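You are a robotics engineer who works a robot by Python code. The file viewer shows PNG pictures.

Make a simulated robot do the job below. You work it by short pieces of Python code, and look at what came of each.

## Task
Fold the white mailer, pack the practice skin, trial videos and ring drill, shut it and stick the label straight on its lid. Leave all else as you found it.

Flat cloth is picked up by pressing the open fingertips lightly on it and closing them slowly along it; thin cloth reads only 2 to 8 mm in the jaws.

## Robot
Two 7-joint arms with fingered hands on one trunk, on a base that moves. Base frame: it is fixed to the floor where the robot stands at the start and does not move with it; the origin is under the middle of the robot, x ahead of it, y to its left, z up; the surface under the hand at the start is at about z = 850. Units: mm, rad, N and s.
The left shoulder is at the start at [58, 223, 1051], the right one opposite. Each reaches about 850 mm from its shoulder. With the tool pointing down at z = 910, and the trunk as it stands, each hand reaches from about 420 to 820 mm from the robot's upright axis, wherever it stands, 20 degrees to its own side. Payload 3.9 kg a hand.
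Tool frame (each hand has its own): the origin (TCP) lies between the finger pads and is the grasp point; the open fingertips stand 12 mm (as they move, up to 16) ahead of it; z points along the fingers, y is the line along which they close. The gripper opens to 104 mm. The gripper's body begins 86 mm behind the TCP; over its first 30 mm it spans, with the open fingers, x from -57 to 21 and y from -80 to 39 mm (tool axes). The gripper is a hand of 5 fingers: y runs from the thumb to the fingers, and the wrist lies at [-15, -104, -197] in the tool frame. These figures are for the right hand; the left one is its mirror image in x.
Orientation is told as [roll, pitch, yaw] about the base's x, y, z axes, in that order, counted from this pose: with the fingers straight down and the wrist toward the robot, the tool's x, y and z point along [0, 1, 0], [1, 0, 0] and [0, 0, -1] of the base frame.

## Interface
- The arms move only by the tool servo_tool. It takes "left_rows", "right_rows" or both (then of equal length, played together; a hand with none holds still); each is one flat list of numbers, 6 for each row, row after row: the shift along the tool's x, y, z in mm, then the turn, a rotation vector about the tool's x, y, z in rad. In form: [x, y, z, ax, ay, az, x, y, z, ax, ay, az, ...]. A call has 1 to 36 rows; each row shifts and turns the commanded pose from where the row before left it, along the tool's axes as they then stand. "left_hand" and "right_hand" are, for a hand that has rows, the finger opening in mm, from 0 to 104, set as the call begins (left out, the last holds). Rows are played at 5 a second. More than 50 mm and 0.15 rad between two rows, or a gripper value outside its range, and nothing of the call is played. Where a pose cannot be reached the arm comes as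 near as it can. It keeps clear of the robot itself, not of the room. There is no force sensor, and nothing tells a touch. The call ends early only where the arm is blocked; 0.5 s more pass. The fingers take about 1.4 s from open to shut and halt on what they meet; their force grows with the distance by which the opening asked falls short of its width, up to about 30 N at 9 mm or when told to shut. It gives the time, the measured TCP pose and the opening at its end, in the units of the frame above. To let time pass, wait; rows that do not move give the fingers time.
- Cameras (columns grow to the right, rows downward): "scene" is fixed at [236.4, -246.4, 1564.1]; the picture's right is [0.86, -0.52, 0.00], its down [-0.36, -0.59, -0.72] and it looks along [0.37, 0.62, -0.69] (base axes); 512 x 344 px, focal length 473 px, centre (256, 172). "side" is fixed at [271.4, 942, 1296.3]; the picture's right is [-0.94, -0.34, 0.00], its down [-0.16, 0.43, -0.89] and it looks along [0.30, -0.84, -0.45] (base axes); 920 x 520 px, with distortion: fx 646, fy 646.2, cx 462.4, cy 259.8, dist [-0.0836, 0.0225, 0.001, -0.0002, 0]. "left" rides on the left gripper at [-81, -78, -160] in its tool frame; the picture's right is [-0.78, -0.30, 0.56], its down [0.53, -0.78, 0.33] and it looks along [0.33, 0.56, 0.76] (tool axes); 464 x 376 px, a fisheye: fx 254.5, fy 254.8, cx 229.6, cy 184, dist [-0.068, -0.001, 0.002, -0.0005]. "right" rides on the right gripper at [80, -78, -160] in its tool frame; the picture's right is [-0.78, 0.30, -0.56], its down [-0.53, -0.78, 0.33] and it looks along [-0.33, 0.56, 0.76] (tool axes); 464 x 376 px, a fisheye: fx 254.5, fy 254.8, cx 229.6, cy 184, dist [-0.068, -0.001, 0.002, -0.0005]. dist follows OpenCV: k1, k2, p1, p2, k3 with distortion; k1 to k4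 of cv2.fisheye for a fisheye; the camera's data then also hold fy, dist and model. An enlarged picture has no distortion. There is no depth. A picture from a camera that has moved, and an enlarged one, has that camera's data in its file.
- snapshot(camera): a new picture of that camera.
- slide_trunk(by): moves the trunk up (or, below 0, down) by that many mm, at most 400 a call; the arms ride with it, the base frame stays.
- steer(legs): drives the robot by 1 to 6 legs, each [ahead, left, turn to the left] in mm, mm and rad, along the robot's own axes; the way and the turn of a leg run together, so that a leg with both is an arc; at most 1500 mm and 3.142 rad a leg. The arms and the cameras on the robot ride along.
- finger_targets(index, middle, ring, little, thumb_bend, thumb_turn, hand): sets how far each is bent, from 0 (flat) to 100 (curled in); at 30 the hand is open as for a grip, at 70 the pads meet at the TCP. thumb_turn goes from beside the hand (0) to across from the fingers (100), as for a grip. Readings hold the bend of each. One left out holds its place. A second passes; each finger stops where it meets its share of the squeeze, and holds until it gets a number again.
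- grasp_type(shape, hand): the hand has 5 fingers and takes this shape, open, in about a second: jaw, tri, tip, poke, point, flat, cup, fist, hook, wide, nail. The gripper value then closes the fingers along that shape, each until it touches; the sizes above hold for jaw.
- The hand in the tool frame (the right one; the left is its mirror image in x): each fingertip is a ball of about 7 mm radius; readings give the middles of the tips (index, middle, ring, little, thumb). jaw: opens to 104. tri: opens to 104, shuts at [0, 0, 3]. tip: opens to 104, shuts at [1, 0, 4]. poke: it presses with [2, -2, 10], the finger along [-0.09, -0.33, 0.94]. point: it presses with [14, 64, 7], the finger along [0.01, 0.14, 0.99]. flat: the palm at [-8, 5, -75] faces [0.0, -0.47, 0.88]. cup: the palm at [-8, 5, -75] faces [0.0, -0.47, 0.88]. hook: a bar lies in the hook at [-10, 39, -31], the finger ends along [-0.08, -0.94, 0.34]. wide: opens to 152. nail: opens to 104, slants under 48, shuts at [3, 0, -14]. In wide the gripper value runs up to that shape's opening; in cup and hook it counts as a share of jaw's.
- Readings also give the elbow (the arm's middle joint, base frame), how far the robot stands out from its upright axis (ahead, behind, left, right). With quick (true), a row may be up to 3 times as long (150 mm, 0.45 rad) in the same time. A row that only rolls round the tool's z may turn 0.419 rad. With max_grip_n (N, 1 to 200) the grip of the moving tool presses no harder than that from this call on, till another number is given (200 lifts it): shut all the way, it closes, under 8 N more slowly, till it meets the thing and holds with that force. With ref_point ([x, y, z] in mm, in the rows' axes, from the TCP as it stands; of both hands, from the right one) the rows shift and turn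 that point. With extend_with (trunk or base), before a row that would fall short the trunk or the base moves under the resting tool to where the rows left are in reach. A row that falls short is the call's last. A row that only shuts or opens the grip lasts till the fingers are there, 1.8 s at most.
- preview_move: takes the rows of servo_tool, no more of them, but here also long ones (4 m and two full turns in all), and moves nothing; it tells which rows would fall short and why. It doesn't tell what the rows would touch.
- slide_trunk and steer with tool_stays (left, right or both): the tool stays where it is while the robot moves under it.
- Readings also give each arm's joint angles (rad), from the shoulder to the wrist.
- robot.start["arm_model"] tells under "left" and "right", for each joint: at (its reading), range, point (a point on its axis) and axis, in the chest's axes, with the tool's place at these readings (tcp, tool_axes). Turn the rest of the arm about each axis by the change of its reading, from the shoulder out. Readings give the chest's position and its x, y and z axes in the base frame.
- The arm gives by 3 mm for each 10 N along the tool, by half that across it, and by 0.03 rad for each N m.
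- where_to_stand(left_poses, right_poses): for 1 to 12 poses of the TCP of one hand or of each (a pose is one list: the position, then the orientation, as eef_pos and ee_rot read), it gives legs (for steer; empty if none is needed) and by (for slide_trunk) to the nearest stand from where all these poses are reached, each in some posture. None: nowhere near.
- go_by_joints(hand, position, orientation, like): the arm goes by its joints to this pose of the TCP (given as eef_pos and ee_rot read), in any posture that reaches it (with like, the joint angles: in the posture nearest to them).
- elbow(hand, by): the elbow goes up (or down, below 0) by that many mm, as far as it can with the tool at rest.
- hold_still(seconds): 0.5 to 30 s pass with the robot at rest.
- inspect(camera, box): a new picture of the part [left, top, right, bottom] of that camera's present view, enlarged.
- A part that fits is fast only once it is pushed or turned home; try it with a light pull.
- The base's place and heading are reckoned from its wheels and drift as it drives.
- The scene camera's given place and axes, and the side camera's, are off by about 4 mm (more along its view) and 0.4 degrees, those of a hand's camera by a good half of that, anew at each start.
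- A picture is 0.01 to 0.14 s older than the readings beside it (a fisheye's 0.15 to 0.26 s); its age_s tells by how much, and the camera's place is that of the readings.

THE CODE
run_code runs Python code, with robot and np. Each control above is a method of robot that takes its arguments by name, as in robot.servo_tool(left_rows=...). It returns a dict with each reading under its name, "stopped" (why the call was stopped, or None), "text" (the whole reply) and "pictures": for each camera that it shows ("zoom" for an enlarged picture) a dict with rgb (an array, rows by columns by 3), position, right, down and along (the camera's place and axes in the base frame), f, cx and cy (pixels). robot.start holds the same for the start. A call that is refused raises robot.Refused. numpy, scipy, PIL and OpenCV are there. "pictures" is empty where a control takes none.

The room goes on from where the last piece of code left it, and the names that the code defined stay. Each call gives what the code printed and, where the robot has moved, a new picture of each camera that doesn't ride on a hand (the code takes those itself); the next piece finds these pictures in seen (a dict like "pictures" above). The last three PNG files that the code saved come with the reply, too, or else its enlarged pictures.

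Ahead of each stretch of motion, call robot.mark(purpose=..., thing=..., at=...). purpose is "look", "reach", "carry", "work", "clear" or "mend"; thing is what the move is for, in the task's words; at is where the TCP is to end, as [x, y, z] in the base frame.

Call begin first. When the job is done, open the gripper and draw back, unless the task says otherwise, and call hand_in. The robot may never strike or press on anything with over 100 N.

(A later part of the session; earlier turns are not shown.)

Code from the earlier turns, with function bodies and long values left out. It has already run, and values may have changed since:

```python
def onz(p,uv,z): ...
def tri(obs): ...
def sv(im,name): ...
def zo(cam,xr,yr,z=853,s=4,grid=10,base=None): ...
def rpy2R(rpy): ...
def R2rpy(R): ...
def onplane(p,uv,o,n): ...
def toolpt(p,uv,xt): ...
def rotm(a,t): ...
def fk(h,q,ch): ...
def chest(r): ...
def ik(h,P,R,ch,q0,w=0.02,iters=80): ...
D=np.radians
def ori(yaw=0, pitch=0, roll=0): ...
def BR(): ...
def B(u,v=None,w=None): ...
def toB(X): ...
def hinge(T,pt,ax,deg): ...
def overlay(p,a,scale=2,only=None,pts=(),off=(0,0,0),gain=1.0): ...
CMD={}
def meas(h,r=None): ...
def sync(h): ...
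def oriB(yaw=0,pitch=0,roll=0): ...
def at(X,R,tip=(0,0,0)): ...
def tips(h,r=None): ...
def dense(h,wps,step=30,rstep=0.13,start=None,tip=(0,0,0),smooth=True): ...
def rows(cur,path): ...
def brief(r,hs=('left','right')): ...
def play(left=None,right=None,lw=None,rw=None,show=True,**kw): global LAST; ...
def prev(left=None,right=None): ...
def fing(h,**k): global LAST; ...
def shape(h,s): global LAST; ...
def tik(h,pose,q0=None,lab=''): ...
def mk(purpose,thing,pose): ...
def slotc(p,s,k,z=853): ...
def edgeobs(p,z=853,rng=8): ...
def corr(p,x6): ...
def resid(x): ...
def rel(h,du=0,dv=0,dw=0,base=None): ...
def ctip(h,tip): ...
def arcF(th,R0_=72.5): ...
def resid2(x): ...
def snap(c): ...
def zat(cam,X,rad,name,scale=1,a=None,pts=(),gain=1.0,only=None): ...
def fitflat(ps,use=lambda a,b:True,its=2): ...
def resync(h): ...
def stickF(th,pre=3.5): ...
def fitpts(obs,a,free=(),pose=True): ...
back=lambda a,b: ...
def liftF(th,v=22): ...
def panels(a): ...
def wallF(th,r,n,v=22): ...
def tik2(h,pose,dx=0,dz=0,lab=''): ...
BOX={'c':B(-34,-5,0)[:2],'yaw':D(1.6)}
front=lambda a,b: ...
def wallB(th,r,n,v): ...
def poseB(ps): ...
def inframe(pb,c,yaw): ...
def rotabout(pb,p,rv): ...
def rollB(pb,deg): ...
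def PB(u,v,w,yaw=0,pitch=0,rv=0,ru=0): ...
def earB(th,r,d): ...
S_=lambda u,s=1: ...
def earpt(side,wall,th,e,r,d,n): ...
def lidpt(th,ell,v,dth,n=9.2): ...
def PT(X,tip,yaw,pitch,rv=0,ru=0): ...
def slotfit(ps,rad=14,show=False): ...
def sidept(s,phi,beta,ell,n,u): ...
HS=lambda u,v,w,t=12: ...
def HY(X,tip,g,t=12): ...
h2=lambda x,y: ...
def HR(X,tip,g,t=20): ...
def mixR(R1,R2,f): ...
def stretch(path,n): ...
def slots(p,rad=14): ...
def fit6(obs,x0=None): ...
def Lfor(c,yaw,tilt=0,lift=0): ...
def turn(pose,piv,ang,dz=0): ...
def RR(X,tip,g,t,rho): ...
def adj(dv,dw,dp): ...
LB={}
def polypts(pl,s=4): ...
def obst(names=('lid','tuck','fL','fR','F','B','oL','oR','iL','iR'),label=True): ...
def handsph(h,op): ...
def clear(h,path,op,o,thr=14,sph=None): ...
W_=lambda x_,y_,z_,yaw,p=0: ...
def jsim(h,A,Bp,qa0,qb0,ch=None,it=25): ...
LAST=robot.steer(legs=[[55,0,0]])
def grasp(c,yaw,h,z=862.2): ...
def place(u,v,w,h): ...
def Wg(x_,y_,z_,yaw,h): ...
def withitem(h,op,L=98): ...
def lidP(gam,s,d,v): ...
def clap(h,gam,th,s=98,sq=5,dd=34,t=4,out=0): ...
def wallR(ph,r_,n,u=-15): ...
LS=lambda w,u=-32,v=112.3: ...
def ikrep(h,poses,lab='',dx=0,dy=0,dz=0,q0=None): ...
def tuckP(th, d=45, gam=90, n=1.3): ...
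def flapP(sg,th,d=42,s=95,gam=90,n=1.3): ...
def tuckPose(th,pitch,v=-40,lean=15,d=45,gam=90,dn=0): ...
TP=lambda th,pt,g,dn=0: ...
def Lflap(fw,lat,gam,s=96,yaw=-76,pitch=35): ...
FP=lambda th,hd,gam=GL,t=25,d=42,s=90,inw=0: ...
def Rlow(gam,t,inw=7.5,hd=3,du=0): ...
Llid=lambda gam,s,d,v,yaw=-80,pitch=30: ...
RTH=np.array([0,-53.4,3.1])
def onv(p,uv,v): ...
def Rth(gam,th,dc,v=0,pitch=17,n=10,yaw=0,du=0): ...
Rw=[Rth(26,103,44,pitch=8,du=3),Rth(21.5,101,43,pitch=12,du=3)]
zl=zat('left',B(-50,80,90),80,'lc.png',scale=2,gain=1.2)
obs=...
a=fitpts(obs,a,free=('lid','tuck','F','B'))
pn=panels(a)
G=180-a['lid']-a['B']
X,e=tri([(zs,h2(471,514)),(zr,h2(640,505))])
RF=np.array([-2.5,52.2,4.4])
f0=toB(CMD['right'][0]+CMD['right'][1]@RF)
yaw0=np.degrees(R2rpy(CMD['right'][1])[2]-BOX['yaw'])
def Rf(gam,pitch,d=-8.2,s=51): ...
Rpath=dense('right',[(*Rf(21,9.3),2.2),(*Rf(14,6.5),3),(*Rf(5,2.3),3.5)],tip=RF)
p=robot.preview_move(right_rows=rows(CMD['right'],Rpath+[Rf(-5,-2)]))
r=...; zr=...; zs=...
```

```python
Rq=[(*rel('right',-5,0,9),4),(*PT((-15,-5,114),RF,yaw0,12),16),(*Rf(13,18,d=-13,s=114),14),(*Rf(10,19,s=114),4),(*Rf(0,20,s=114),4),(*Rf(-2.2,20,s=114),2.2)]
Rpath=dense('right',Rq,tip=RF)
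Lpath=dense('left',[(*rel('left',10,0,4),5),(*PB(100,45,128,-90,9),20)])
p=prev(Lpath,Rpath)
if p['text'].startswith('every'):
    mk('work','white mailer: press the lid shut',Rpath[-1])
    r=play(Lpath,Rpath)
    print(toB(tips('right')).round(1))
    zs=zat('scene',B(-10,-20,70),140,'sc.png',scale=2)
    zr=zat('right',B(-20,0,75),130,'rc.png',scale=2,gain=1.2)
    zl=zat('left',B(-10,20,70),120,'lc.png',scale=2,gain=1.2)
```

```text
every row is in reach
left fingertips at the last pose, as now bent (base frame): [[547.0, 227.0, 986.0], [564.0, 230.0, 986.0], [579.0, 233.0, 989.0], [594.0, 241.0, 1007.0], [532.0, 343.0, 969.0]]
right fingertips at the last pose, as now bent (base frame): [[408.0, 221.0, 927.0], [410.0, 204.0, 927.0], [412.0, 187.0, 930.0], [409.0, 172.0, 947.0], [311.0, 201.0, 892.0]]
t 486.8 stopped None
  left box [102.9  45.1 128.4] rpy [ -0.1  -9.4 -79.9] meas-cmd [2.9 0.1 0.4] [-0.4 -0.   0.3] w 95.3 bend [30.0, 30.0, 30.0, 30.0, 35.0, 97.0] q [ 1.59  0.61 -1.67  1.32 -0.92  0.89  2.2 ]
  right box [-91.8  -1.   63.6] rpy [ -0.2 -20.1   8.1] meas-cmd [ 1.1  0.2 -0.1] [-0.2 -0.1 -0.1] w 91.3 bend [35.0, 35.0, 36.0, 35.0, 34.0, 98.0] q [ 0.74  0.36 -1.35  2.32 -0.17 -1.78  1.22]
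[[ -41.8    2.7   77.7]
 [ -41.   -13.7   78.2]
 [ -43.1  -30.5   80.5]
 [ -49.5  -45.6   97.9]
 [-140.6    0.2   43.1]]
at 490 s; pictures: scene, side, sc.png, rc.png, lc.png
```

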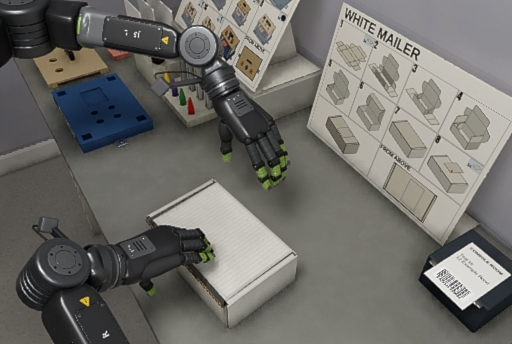

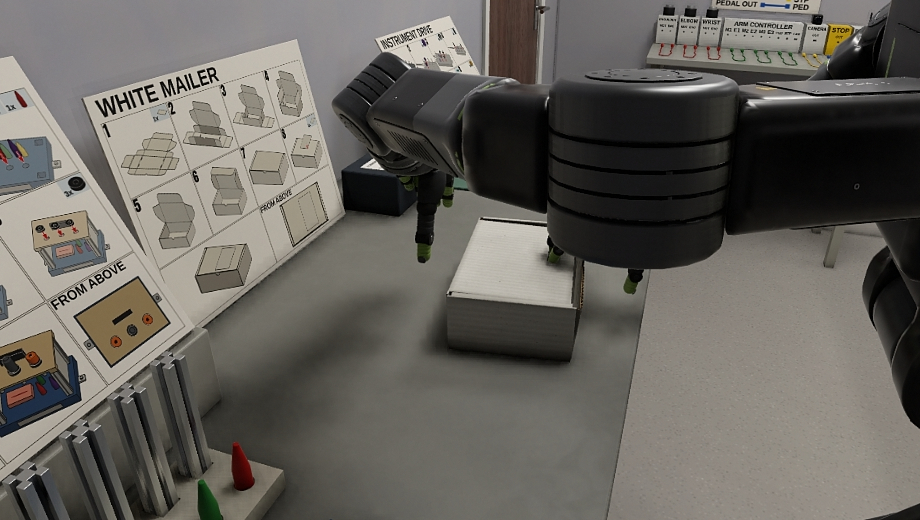

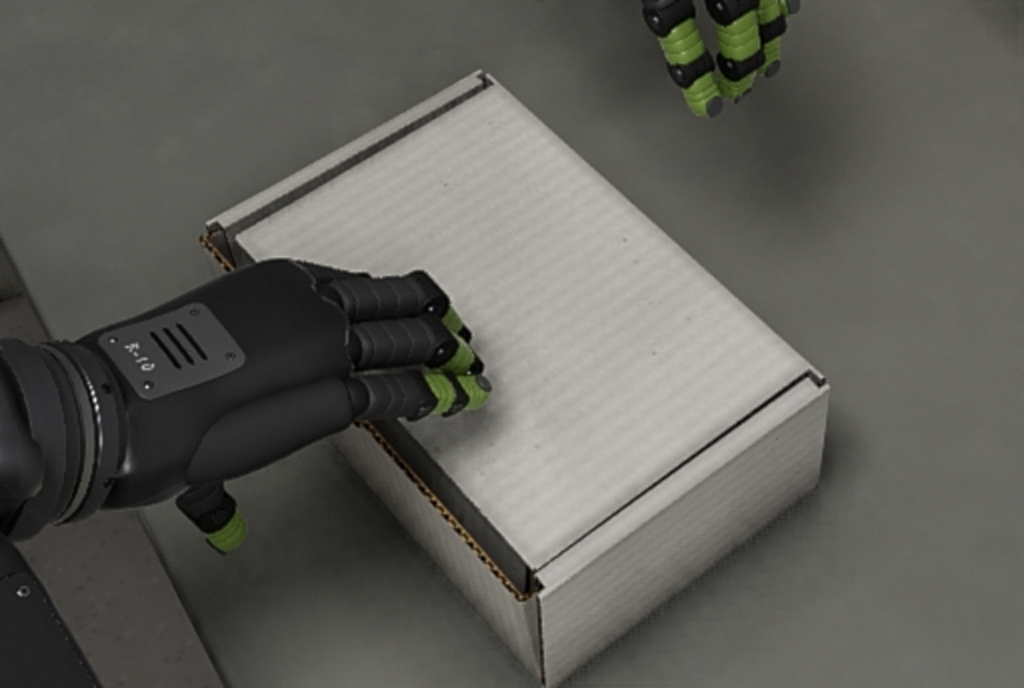

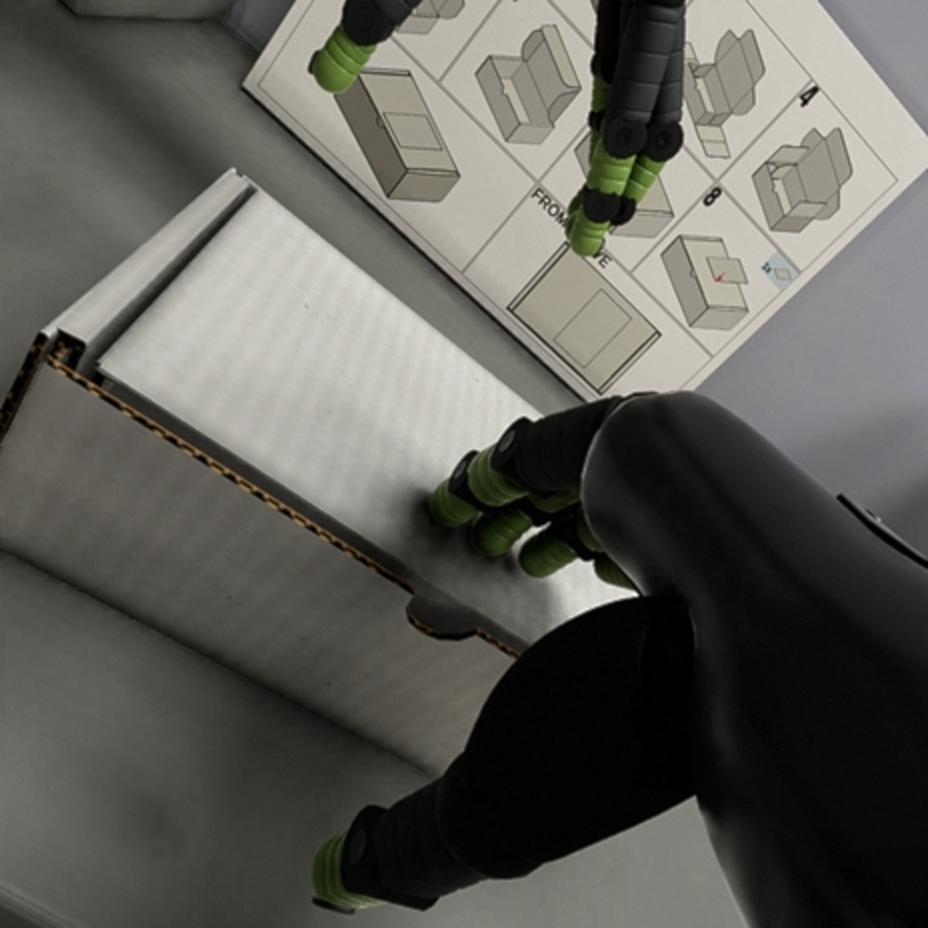

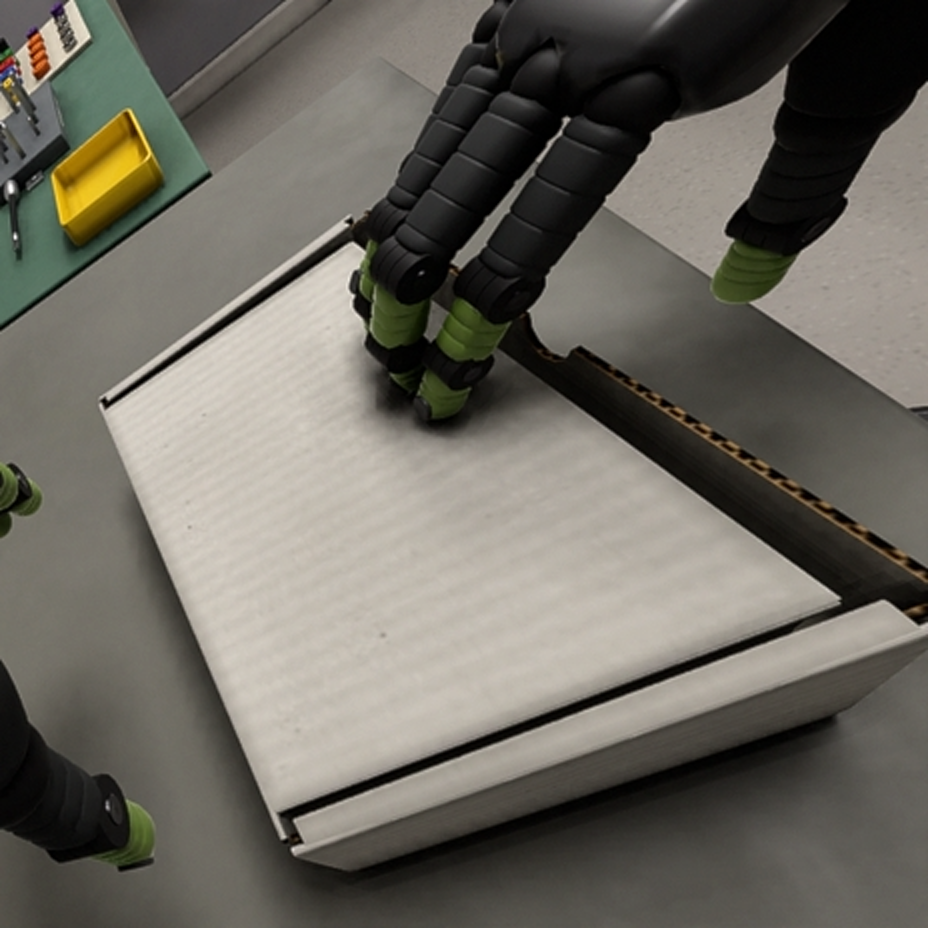

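```python
Rpath=dense('right',[(*rel('right',-2,0,12),6),(*PT((-38,-35,140),RF,yaw0-2,27),22)],tip=RF)
mk('clear','white mailer, lid',Rpath[-1])
r=play(right=Rpath)
zs=zat('scene',B(0,-10,70),150,'sc.png',scale=2)
zr=zat('right',B(-10,0,70),140,'rc.png',scale=2,gain=1.1)
zl=zat('left',B(-10,20,70),120,'lc.png',scale=2,gain=1.1)
```

```text
t 492.3 stopped None
  right box [-85.4 -29.4 118.3] rpy [ -0.1 -27.1   6. ] meas-cmd [ 0.8  0.1 -1.9] [-0.1 -0.1 -0.2] w 90.5 bend [35.0, 36.0, 36.0, 35.0, 34.0, 98.0] q [ 0.82  0.41 -1.31  2.43 -0.2  -1.85  1.2 ]
at 495 s; pictures: scene, side, sc.png, rc.png, lc.png
```

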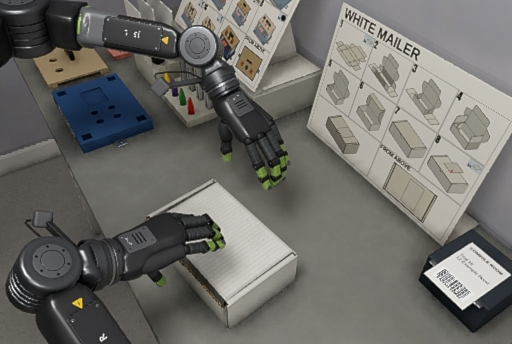

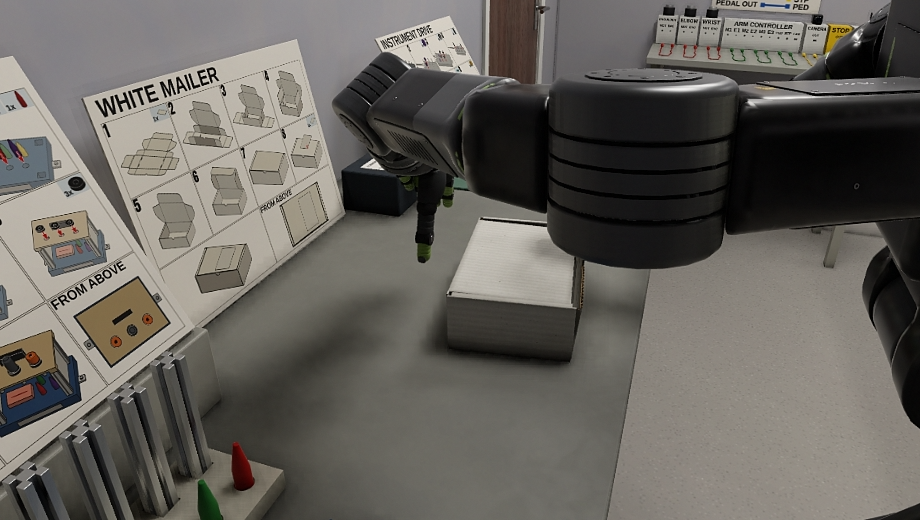

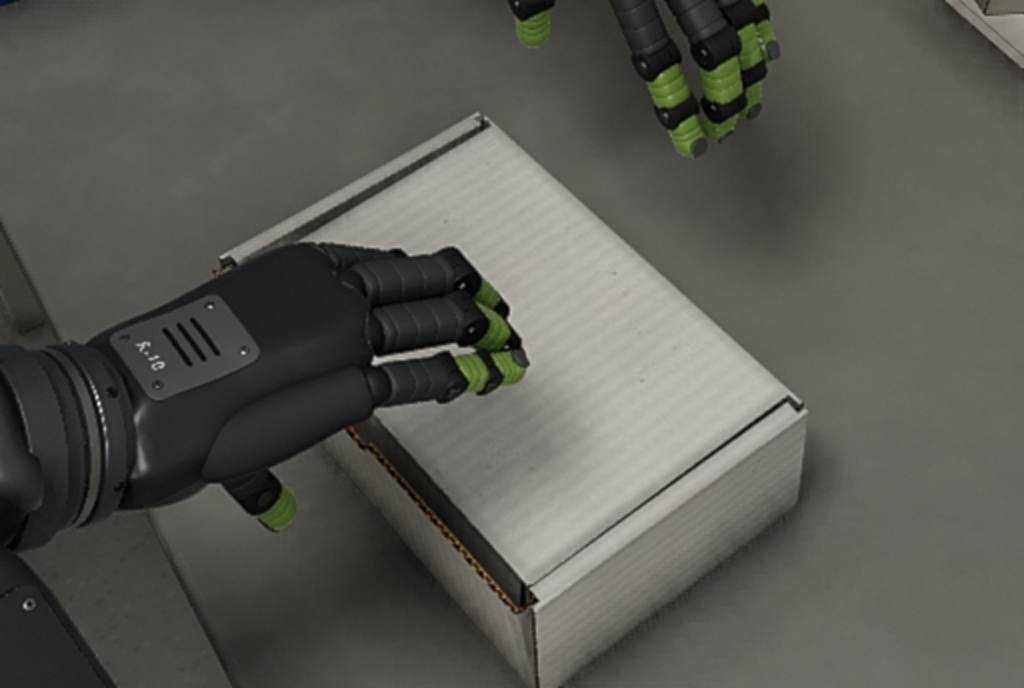

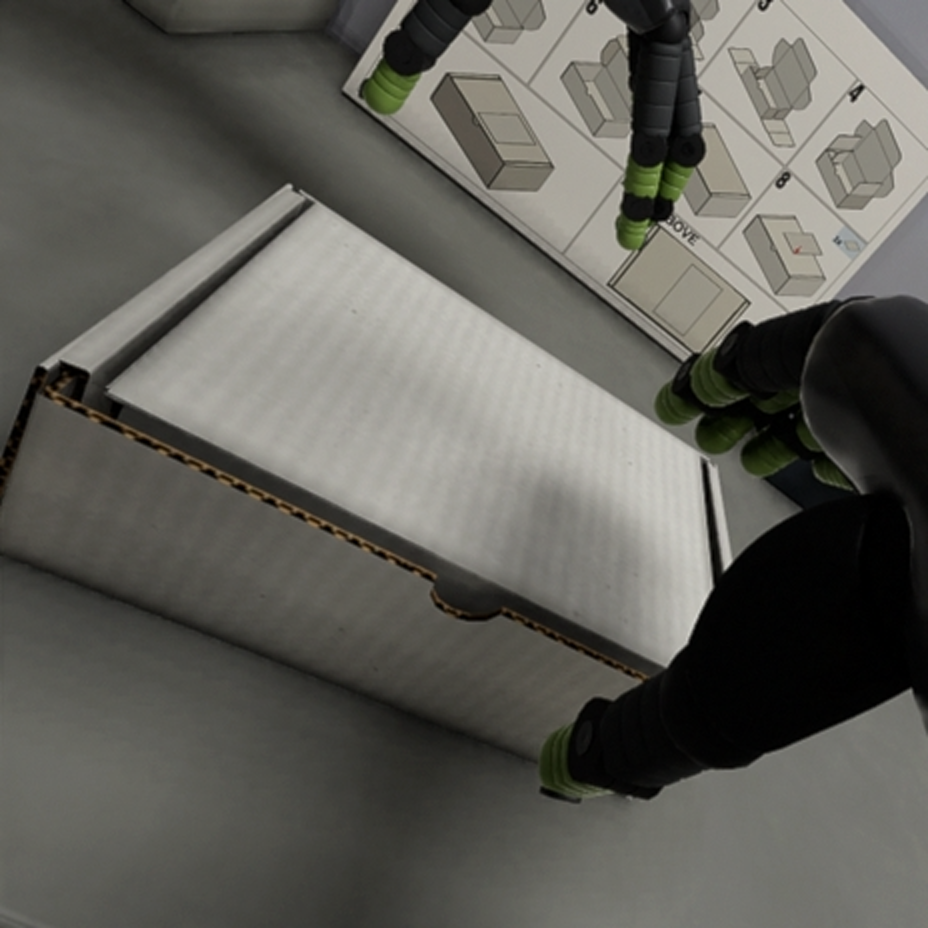

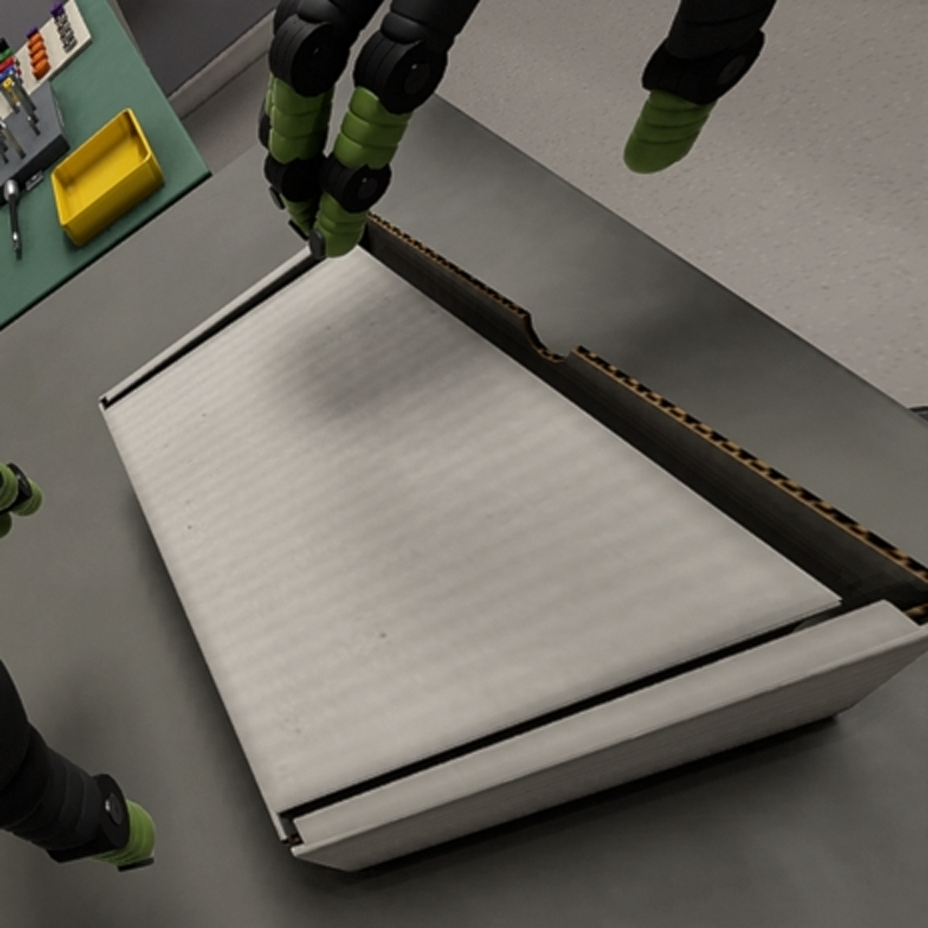

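```python
LC={}
for n,o in dict(rl=[(zs,(488,127)),(zr,(313,201)),(zl,(277,811))],fl=[(zr,(106,389)),(zl,(839,602))],rr=[(zs,(790,397)),(zl,(104,408)),(zr,(703,459))],fr=[(zs,(528,588)),(zl,(357,246))]).items():
    X,e=tri([(p,h2(*uv)) for p,uv in o]); LC[n]=X; print(n,X.round(1),toB(X).round(1),e)
ang=lambda A,Bq:np.degrees(np.arctan2(*(Bq-A)[1::-1]))
print(ang(LC['rr'],LC['rl'])-90,ang(LC['fr'],LC['fl'])-90,ang(LC['fl'],LC['rl']),ang(LC['fr'],LC['rr']),np.mean(list(LC.values()),0))
print(LB)
LP=W_(705,-50.5,931,1.5,62); LPre=(LP[0]+[-42,-1,3],LP[1])
Rpath=dense('right',[(*W_(430,110,1010,5,36),36),(*W_(560,-15,985,3,52),42),(*LPre,25)])
O=obst(names=('lid','F','oR','iR','B')); clear('right',Rpath,60,O,thr=25)
print(robot.preview_move(right_rows=rows(CMD['right'],Rpath+[LP]))['text'][:400]); ikrep('right',[LPre,LP])
```

```text
rl [502.  337.8 924.8] [ 70.7 102.6  74.5] [0.4, 1.0, 0.7]
fl [367.  315.8 920.9] [-66.1 103.8  70.6] [0.4, 0.4]
rr [536.6 129.  923.7] [  69.4 -109.1   73.4] [1.0, 0.9, 0.2]
fr [399.3 110.1 917. ] [ -69.1 -104.5   66.7] [1.5, 1.5]
9.409578441019846 8.909319825775356 9.252180252721999 7.8327802522902195 [451.23 223.18 921.6 ]
{'nearL': array([692.01, -12.18, 925.16]), 'nearR': array([694.41, -88.65, 925.1 ]), 'farL': array([805.75,  -9.63, 925.92]), 'farR': array([807.11, -85.21, 926.09])}
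right 13 {('lid', 'tip'): (12.0, 0), ('lid', 'thumb'): (8.4, 2)}
every row is in reach
right fingertips at the last pose, as now bent (base frame): [[733.0, -44.0, 975.0], [734.0, -61.0, 975.0], [731.0, -78.0, 976.0], [716.0, -93.0, 986.0], [683.0, -51.0, 883.0]]
 0 ok 0.99 [ 0.54  0.59 -0.66  1.43 -1.24 -0.45  1.96] el [ 161. -188.  955.] wr [440. -72. 934.]
 1 ok 0.88 [ 0.63  0.47 -0.61  1.21 -1.45 -0.35  2.11] el [ 192. -154.  955.] wr [482. -71. 931.]
at 498 s; pictures: scene, side
```

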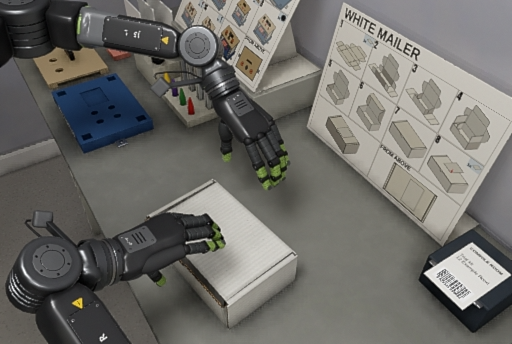

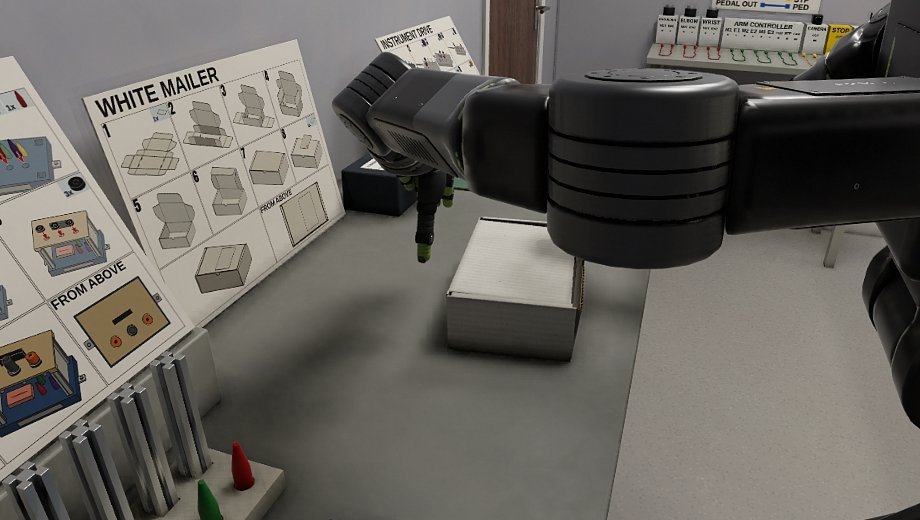

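```python
BOX.update(c=np.array([449.8,223.]),yaw=D(9.1)); a.update(lid=93,tuck=84,B=89,fL=88,fR=88)
O=obst(names=('lid','F','oR','iR','B')); clear('right',Rpath,60,O,thr=25)
mk('reach','label',LPre)
r=play(right=Rpath,rw=30); print(r['right_elbow'],tips('right').round(1))
pts=list(LB.values())
zs=zat('scene',[720,-50,925],110,'sc.png',scale=2,pts=pts)
zd=zat('side',[700,-50,925],100,'sd.png',scale=1,pts=pts)
zr=zat('right',[705,-50,925],70,'rc.png',scale=2,gain=1.3,pts=pts)
```

```text
right 13 {}
t 501.5 stopped None
  right box [ 168.8 -306.3   83.7] rpy [  0.3 -61.8   1.1] meas-cmd [ 1.7 -1.6  0. ] [ 0.1  0.2 -0.1] w 30.0 bend [58.0, 59.0, 58.0, 59.0, 58.0, 100.0] q [ 0.7   0.72 -0.99  1.44 -1.13 -0.63  2.09]
[180.5, -218.7, 997.9] [[677.7 -46.2 951.5]
 [677.3 -63.3 951.6]
 [677.4 -80.1 953.8]
 [666.2 -93.9 961. ]
 [657.3 -53.6 913.4]]
at 504 s; pictures: scene, side, sc.png, sd.png, rc.png
```

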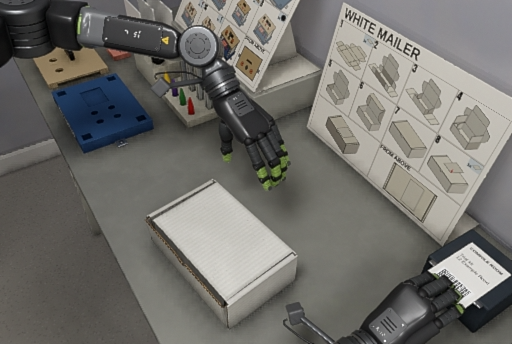

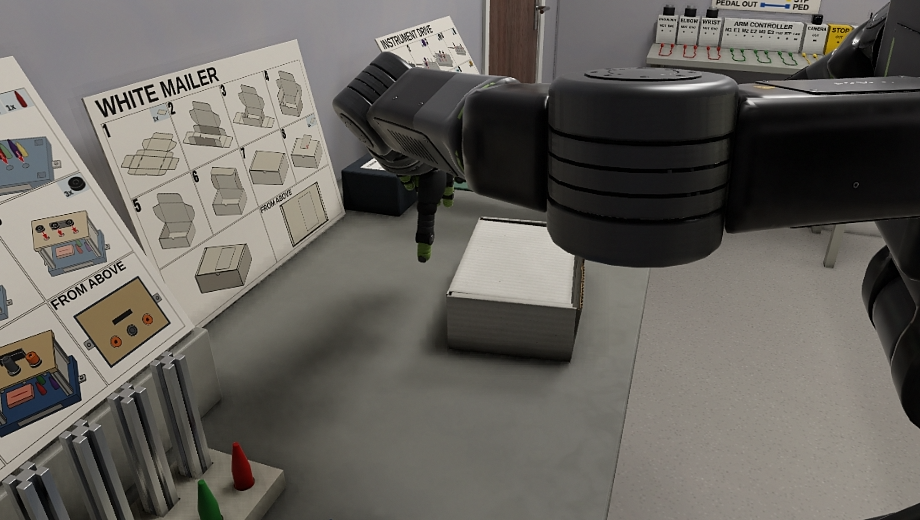

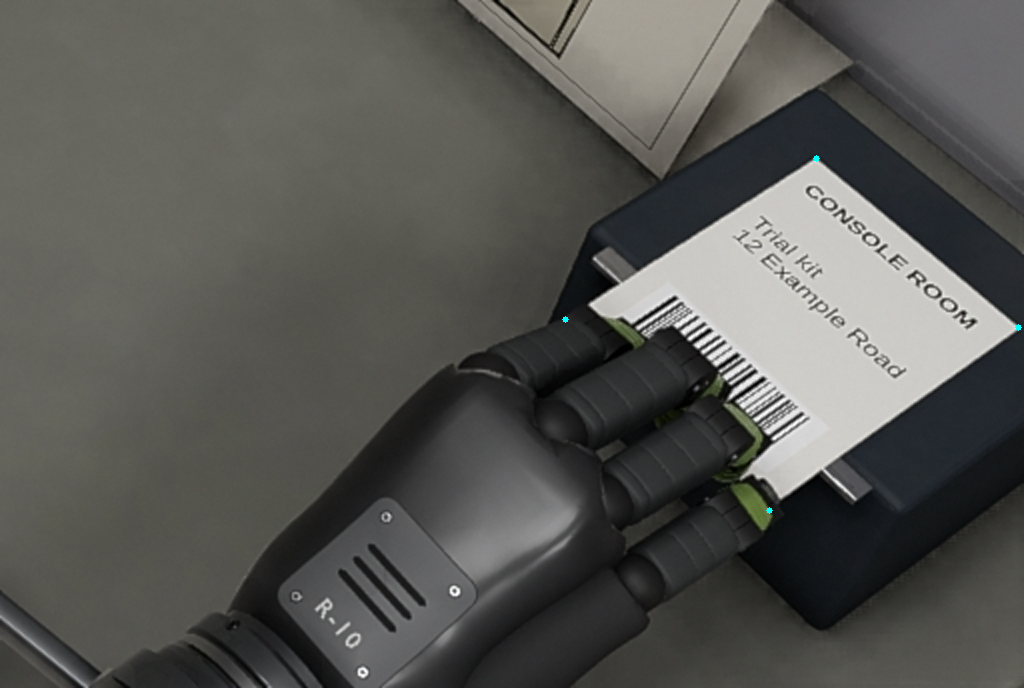

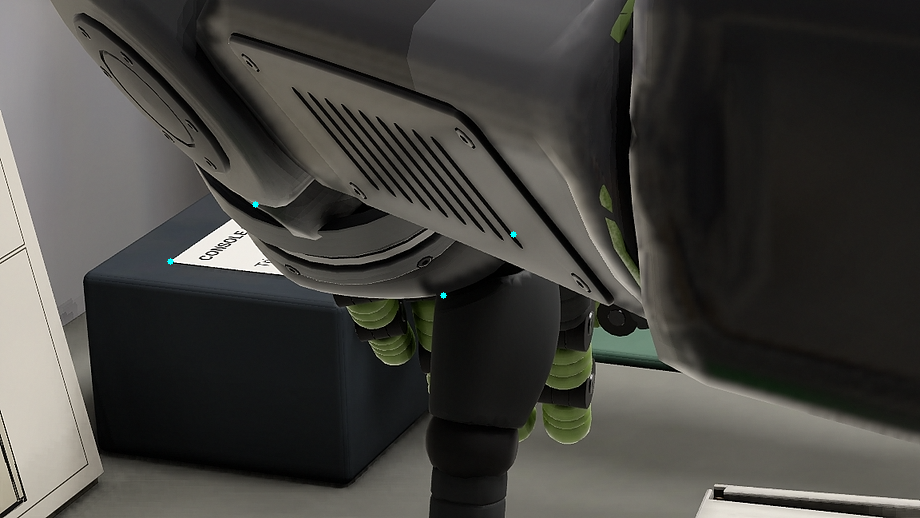

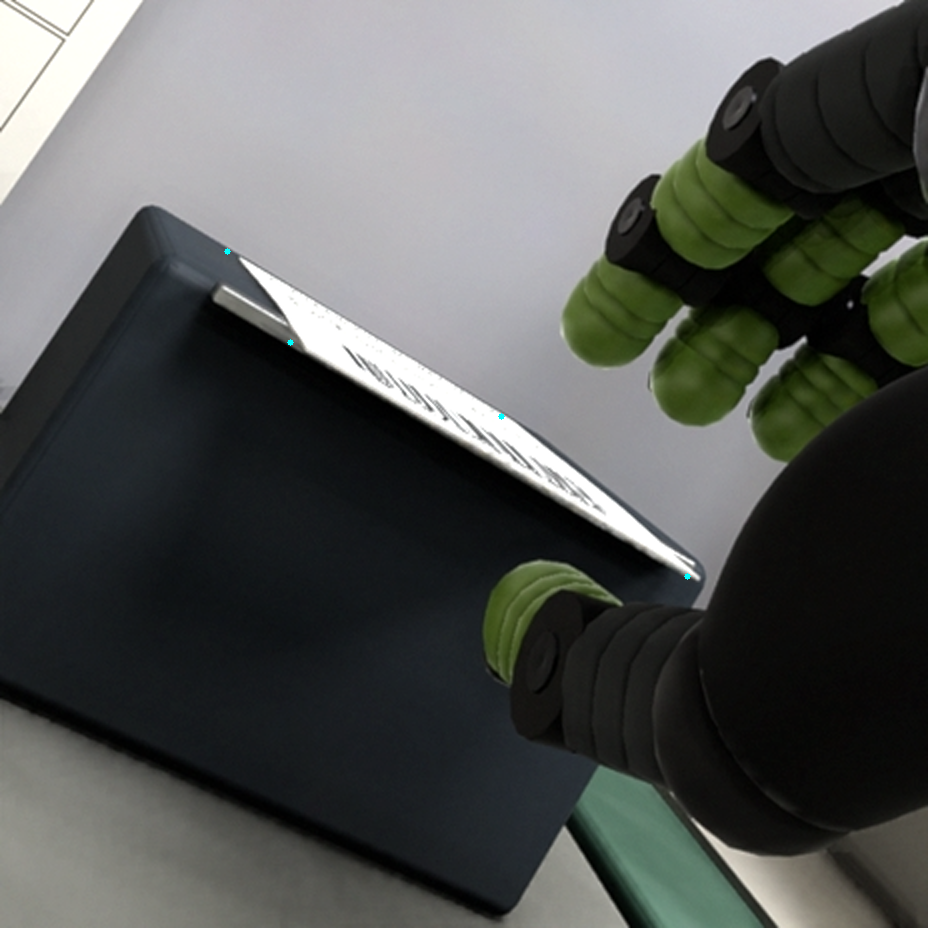

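```python
LP=W_(703.8,-51.3,930,1.5,63)
mk('reach','label',LP)
r=play(right=dense('right',[(*LP,11)])); print(meas('right')[0],tips('right').round(1))
zr0=zat('right',[705,-50,925],55,'rc0.png',scale=2,gain=1.3)
```

```text
t 505.9 stopped None
  right box [ 207.7 -310.1   79.6] rpy [ -0.1 -63.    1.5] meas-cmd [ 0.2  0.9 -0.1] [-0.  -0.  -0.1] w 30.0 bend [58.0, 59.0, 58.0, 59.0, 58.0, 100.0] q [ 0.78  0.61 -0.99  1.22 -1.29 -0.57  2.25]
[703.9 -50.4 929.9] [[716.3 -43.8 947.6]
 [716.  -60.9 947.8]
 [716.  -77.7 950. ]
 [704.7 -91.5 957. ]
 [696.7 -51.3 909.1]]
at 507 s; pictures: scene, side, rc0.png
```

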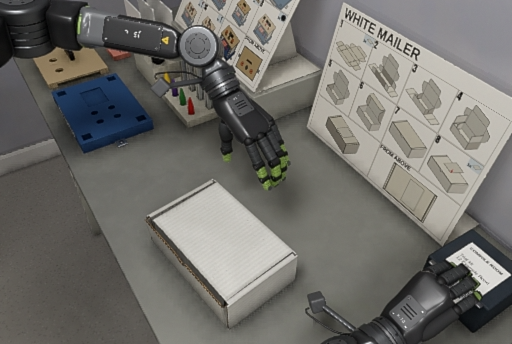

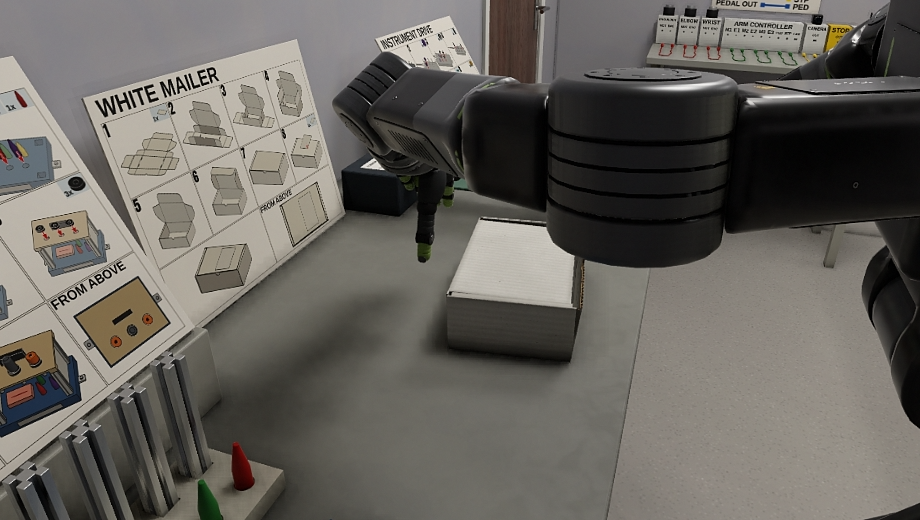

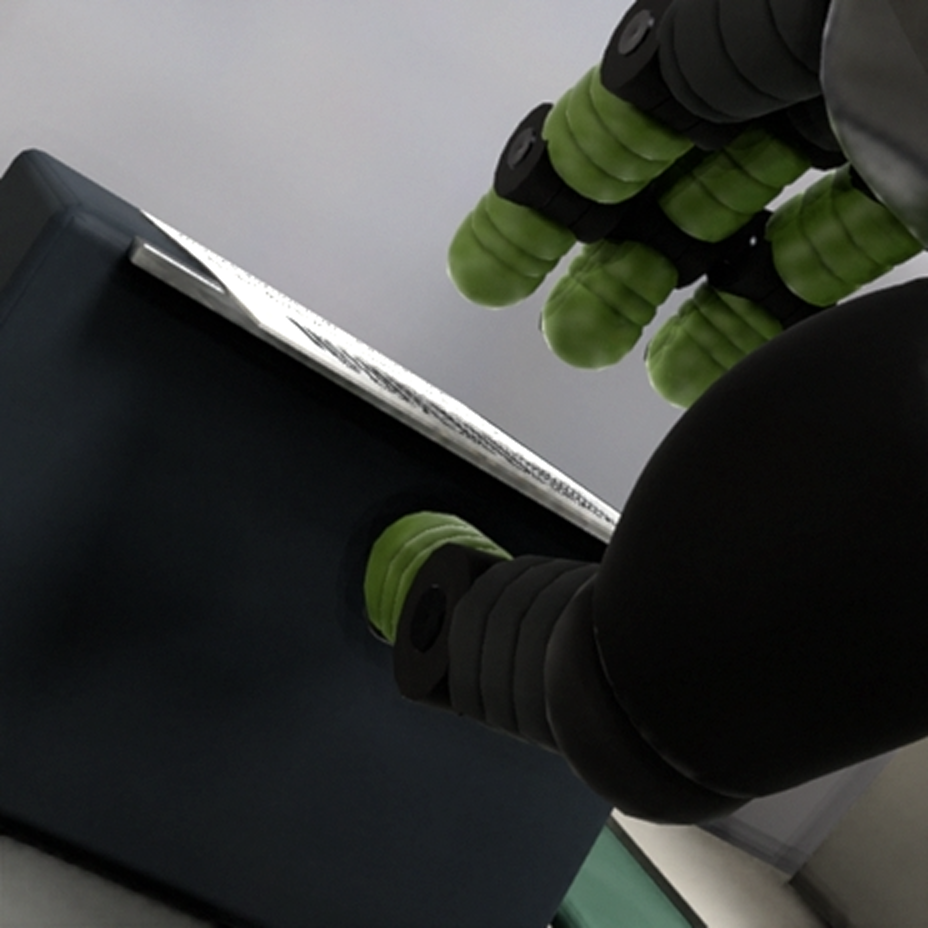

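```python
LP=W_(705.8,-52.3,930,1.5,63)
mk('reach','label',LP)
r=play(right=[LP]*7,rw=0); print(meas('right')[0],tips('right').round(1),r['right_fingertips'])
zr0=zat('right',[715,-50,925],60,'rc0.png',scale=2,gain=1.2)
zs=zat('scene',[730,-50,925],90,'sc.png',scale=2,pts=pts)
```

```text
t 508.7 stopped None
  right box [ 211.3 -312.2   82. ] rpy [ -0.7 -63.4   1.9] meas-cmd [2.  0.1 2.3] [-0.3 -0.4 -0.2] w 0.1 bend [70.0, 71.0, 71.0, 72.0, 71.0, 100.0] q [ 0.79  0.61 -0.99  1.2  -1.31 -0.56  2.26]
[707.8 -51.9 932.3] [[713.5 -46.  934.6]
 [712.7 -61.2 935.6]
 [709.8 -79.5 936.3]
 [698.8 -93.7 939.3]
 [707.2 -52.2 926.8]] [[5.8, 4.7, 4.2], [-9.4, 5.0, 2.7], [-27.7, 4.1, -0.5], [-41.6, 1.6, -12.0], [-0.3, -5.2, 1.9]]
at 511 s; pictures: scene, side, rc0.png, sc.png
```

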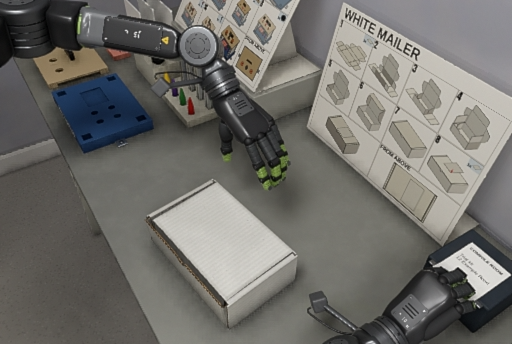

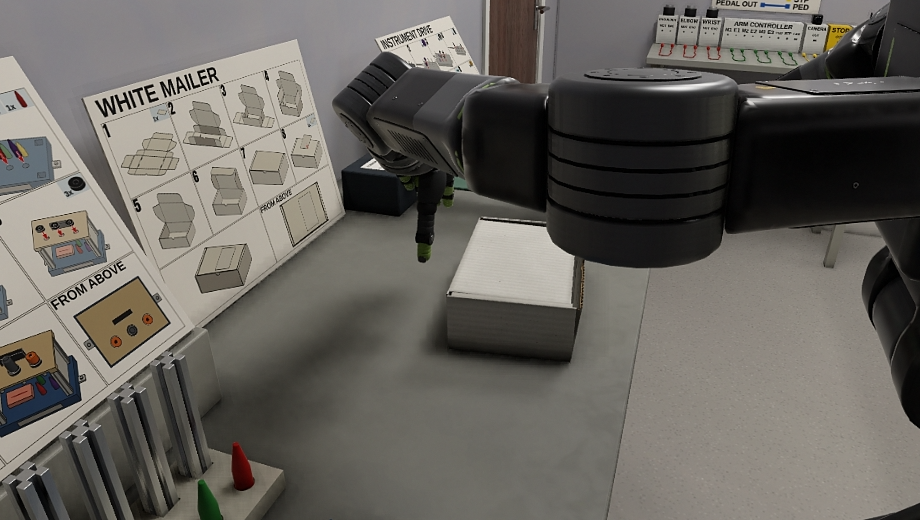

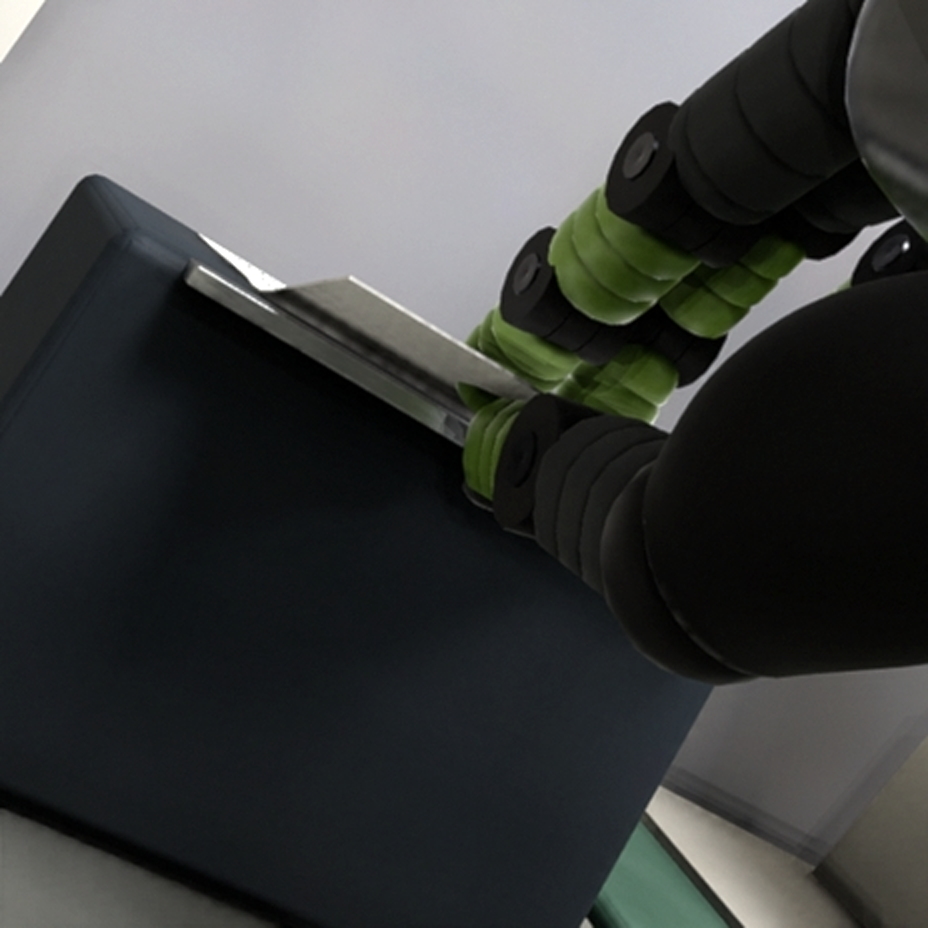

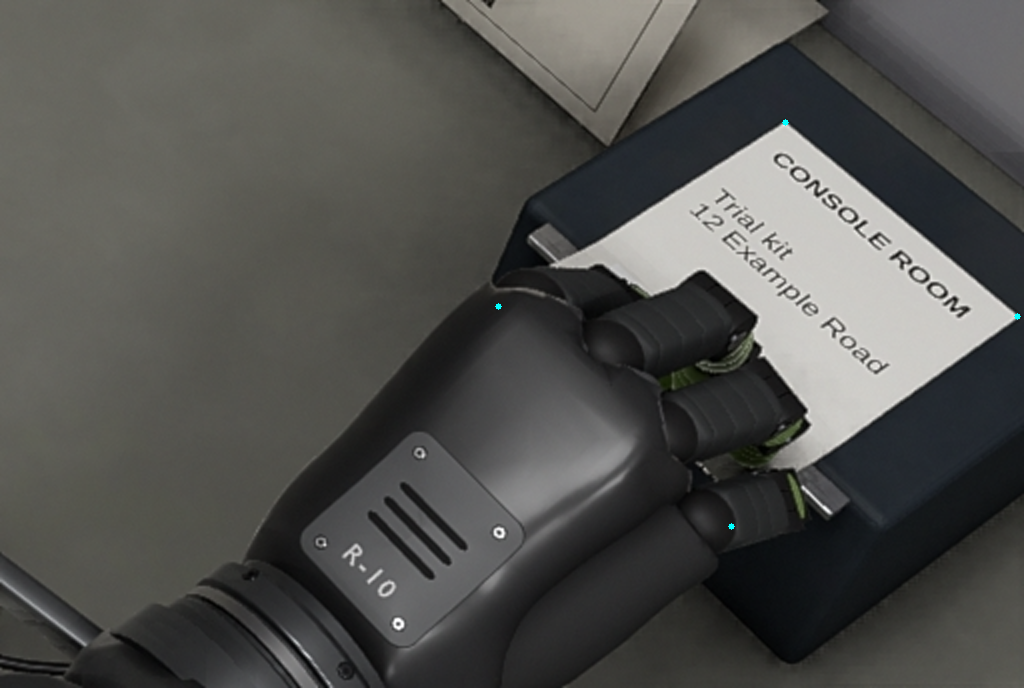

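```python
Rpath=dense('right',[(*W_(712,-52.3,948,1.5,62),5),(*W_(723,-52,979,1.5,61),7),(*W_(722,-52,1002,1.5,64),8)])
mk('work','label: peel it off the dispenser',Rpath[-1])
r=play(right=Rpath); print(meas('right')[0],r['right_fingertips'])
zr0=zat('right',[760,-50,970],90,'rc0.png',scale=2,gain=1.2)
zs=zat('scene',[750,-50,950],110,'sc.png',scale=2,pts=pts)
zl=zat('left',[760,-50,960],120,'lc.png',scale=2)
```

```text
t 513.8 stopped None
  right box [ 225.5 -314.1  152.1] rpy [ -0.1 -63.9   1.5] meas-cmd [0.2 0.5 0.4] [-0.   0.1 -0. ] w 0.1 bend [70.0, 70.0, 73.0, 72.0, 72.0, 100.0] q [ 0.89  0.65 -0.97  1.29 -1.04 -0.52  2.01]
[ 722.1  -51.5 1002.4] [[5.8, 4.7, 4.2], [-11.4, 4.9, 4.3], [-26.9, -2.6, -1.2], [-41.6, 1.6, -12.0], [-0.5, -4.0, 2.3]]
at 517 s; pictures: scene, side, rc0.png, sc.png, lc.png
```

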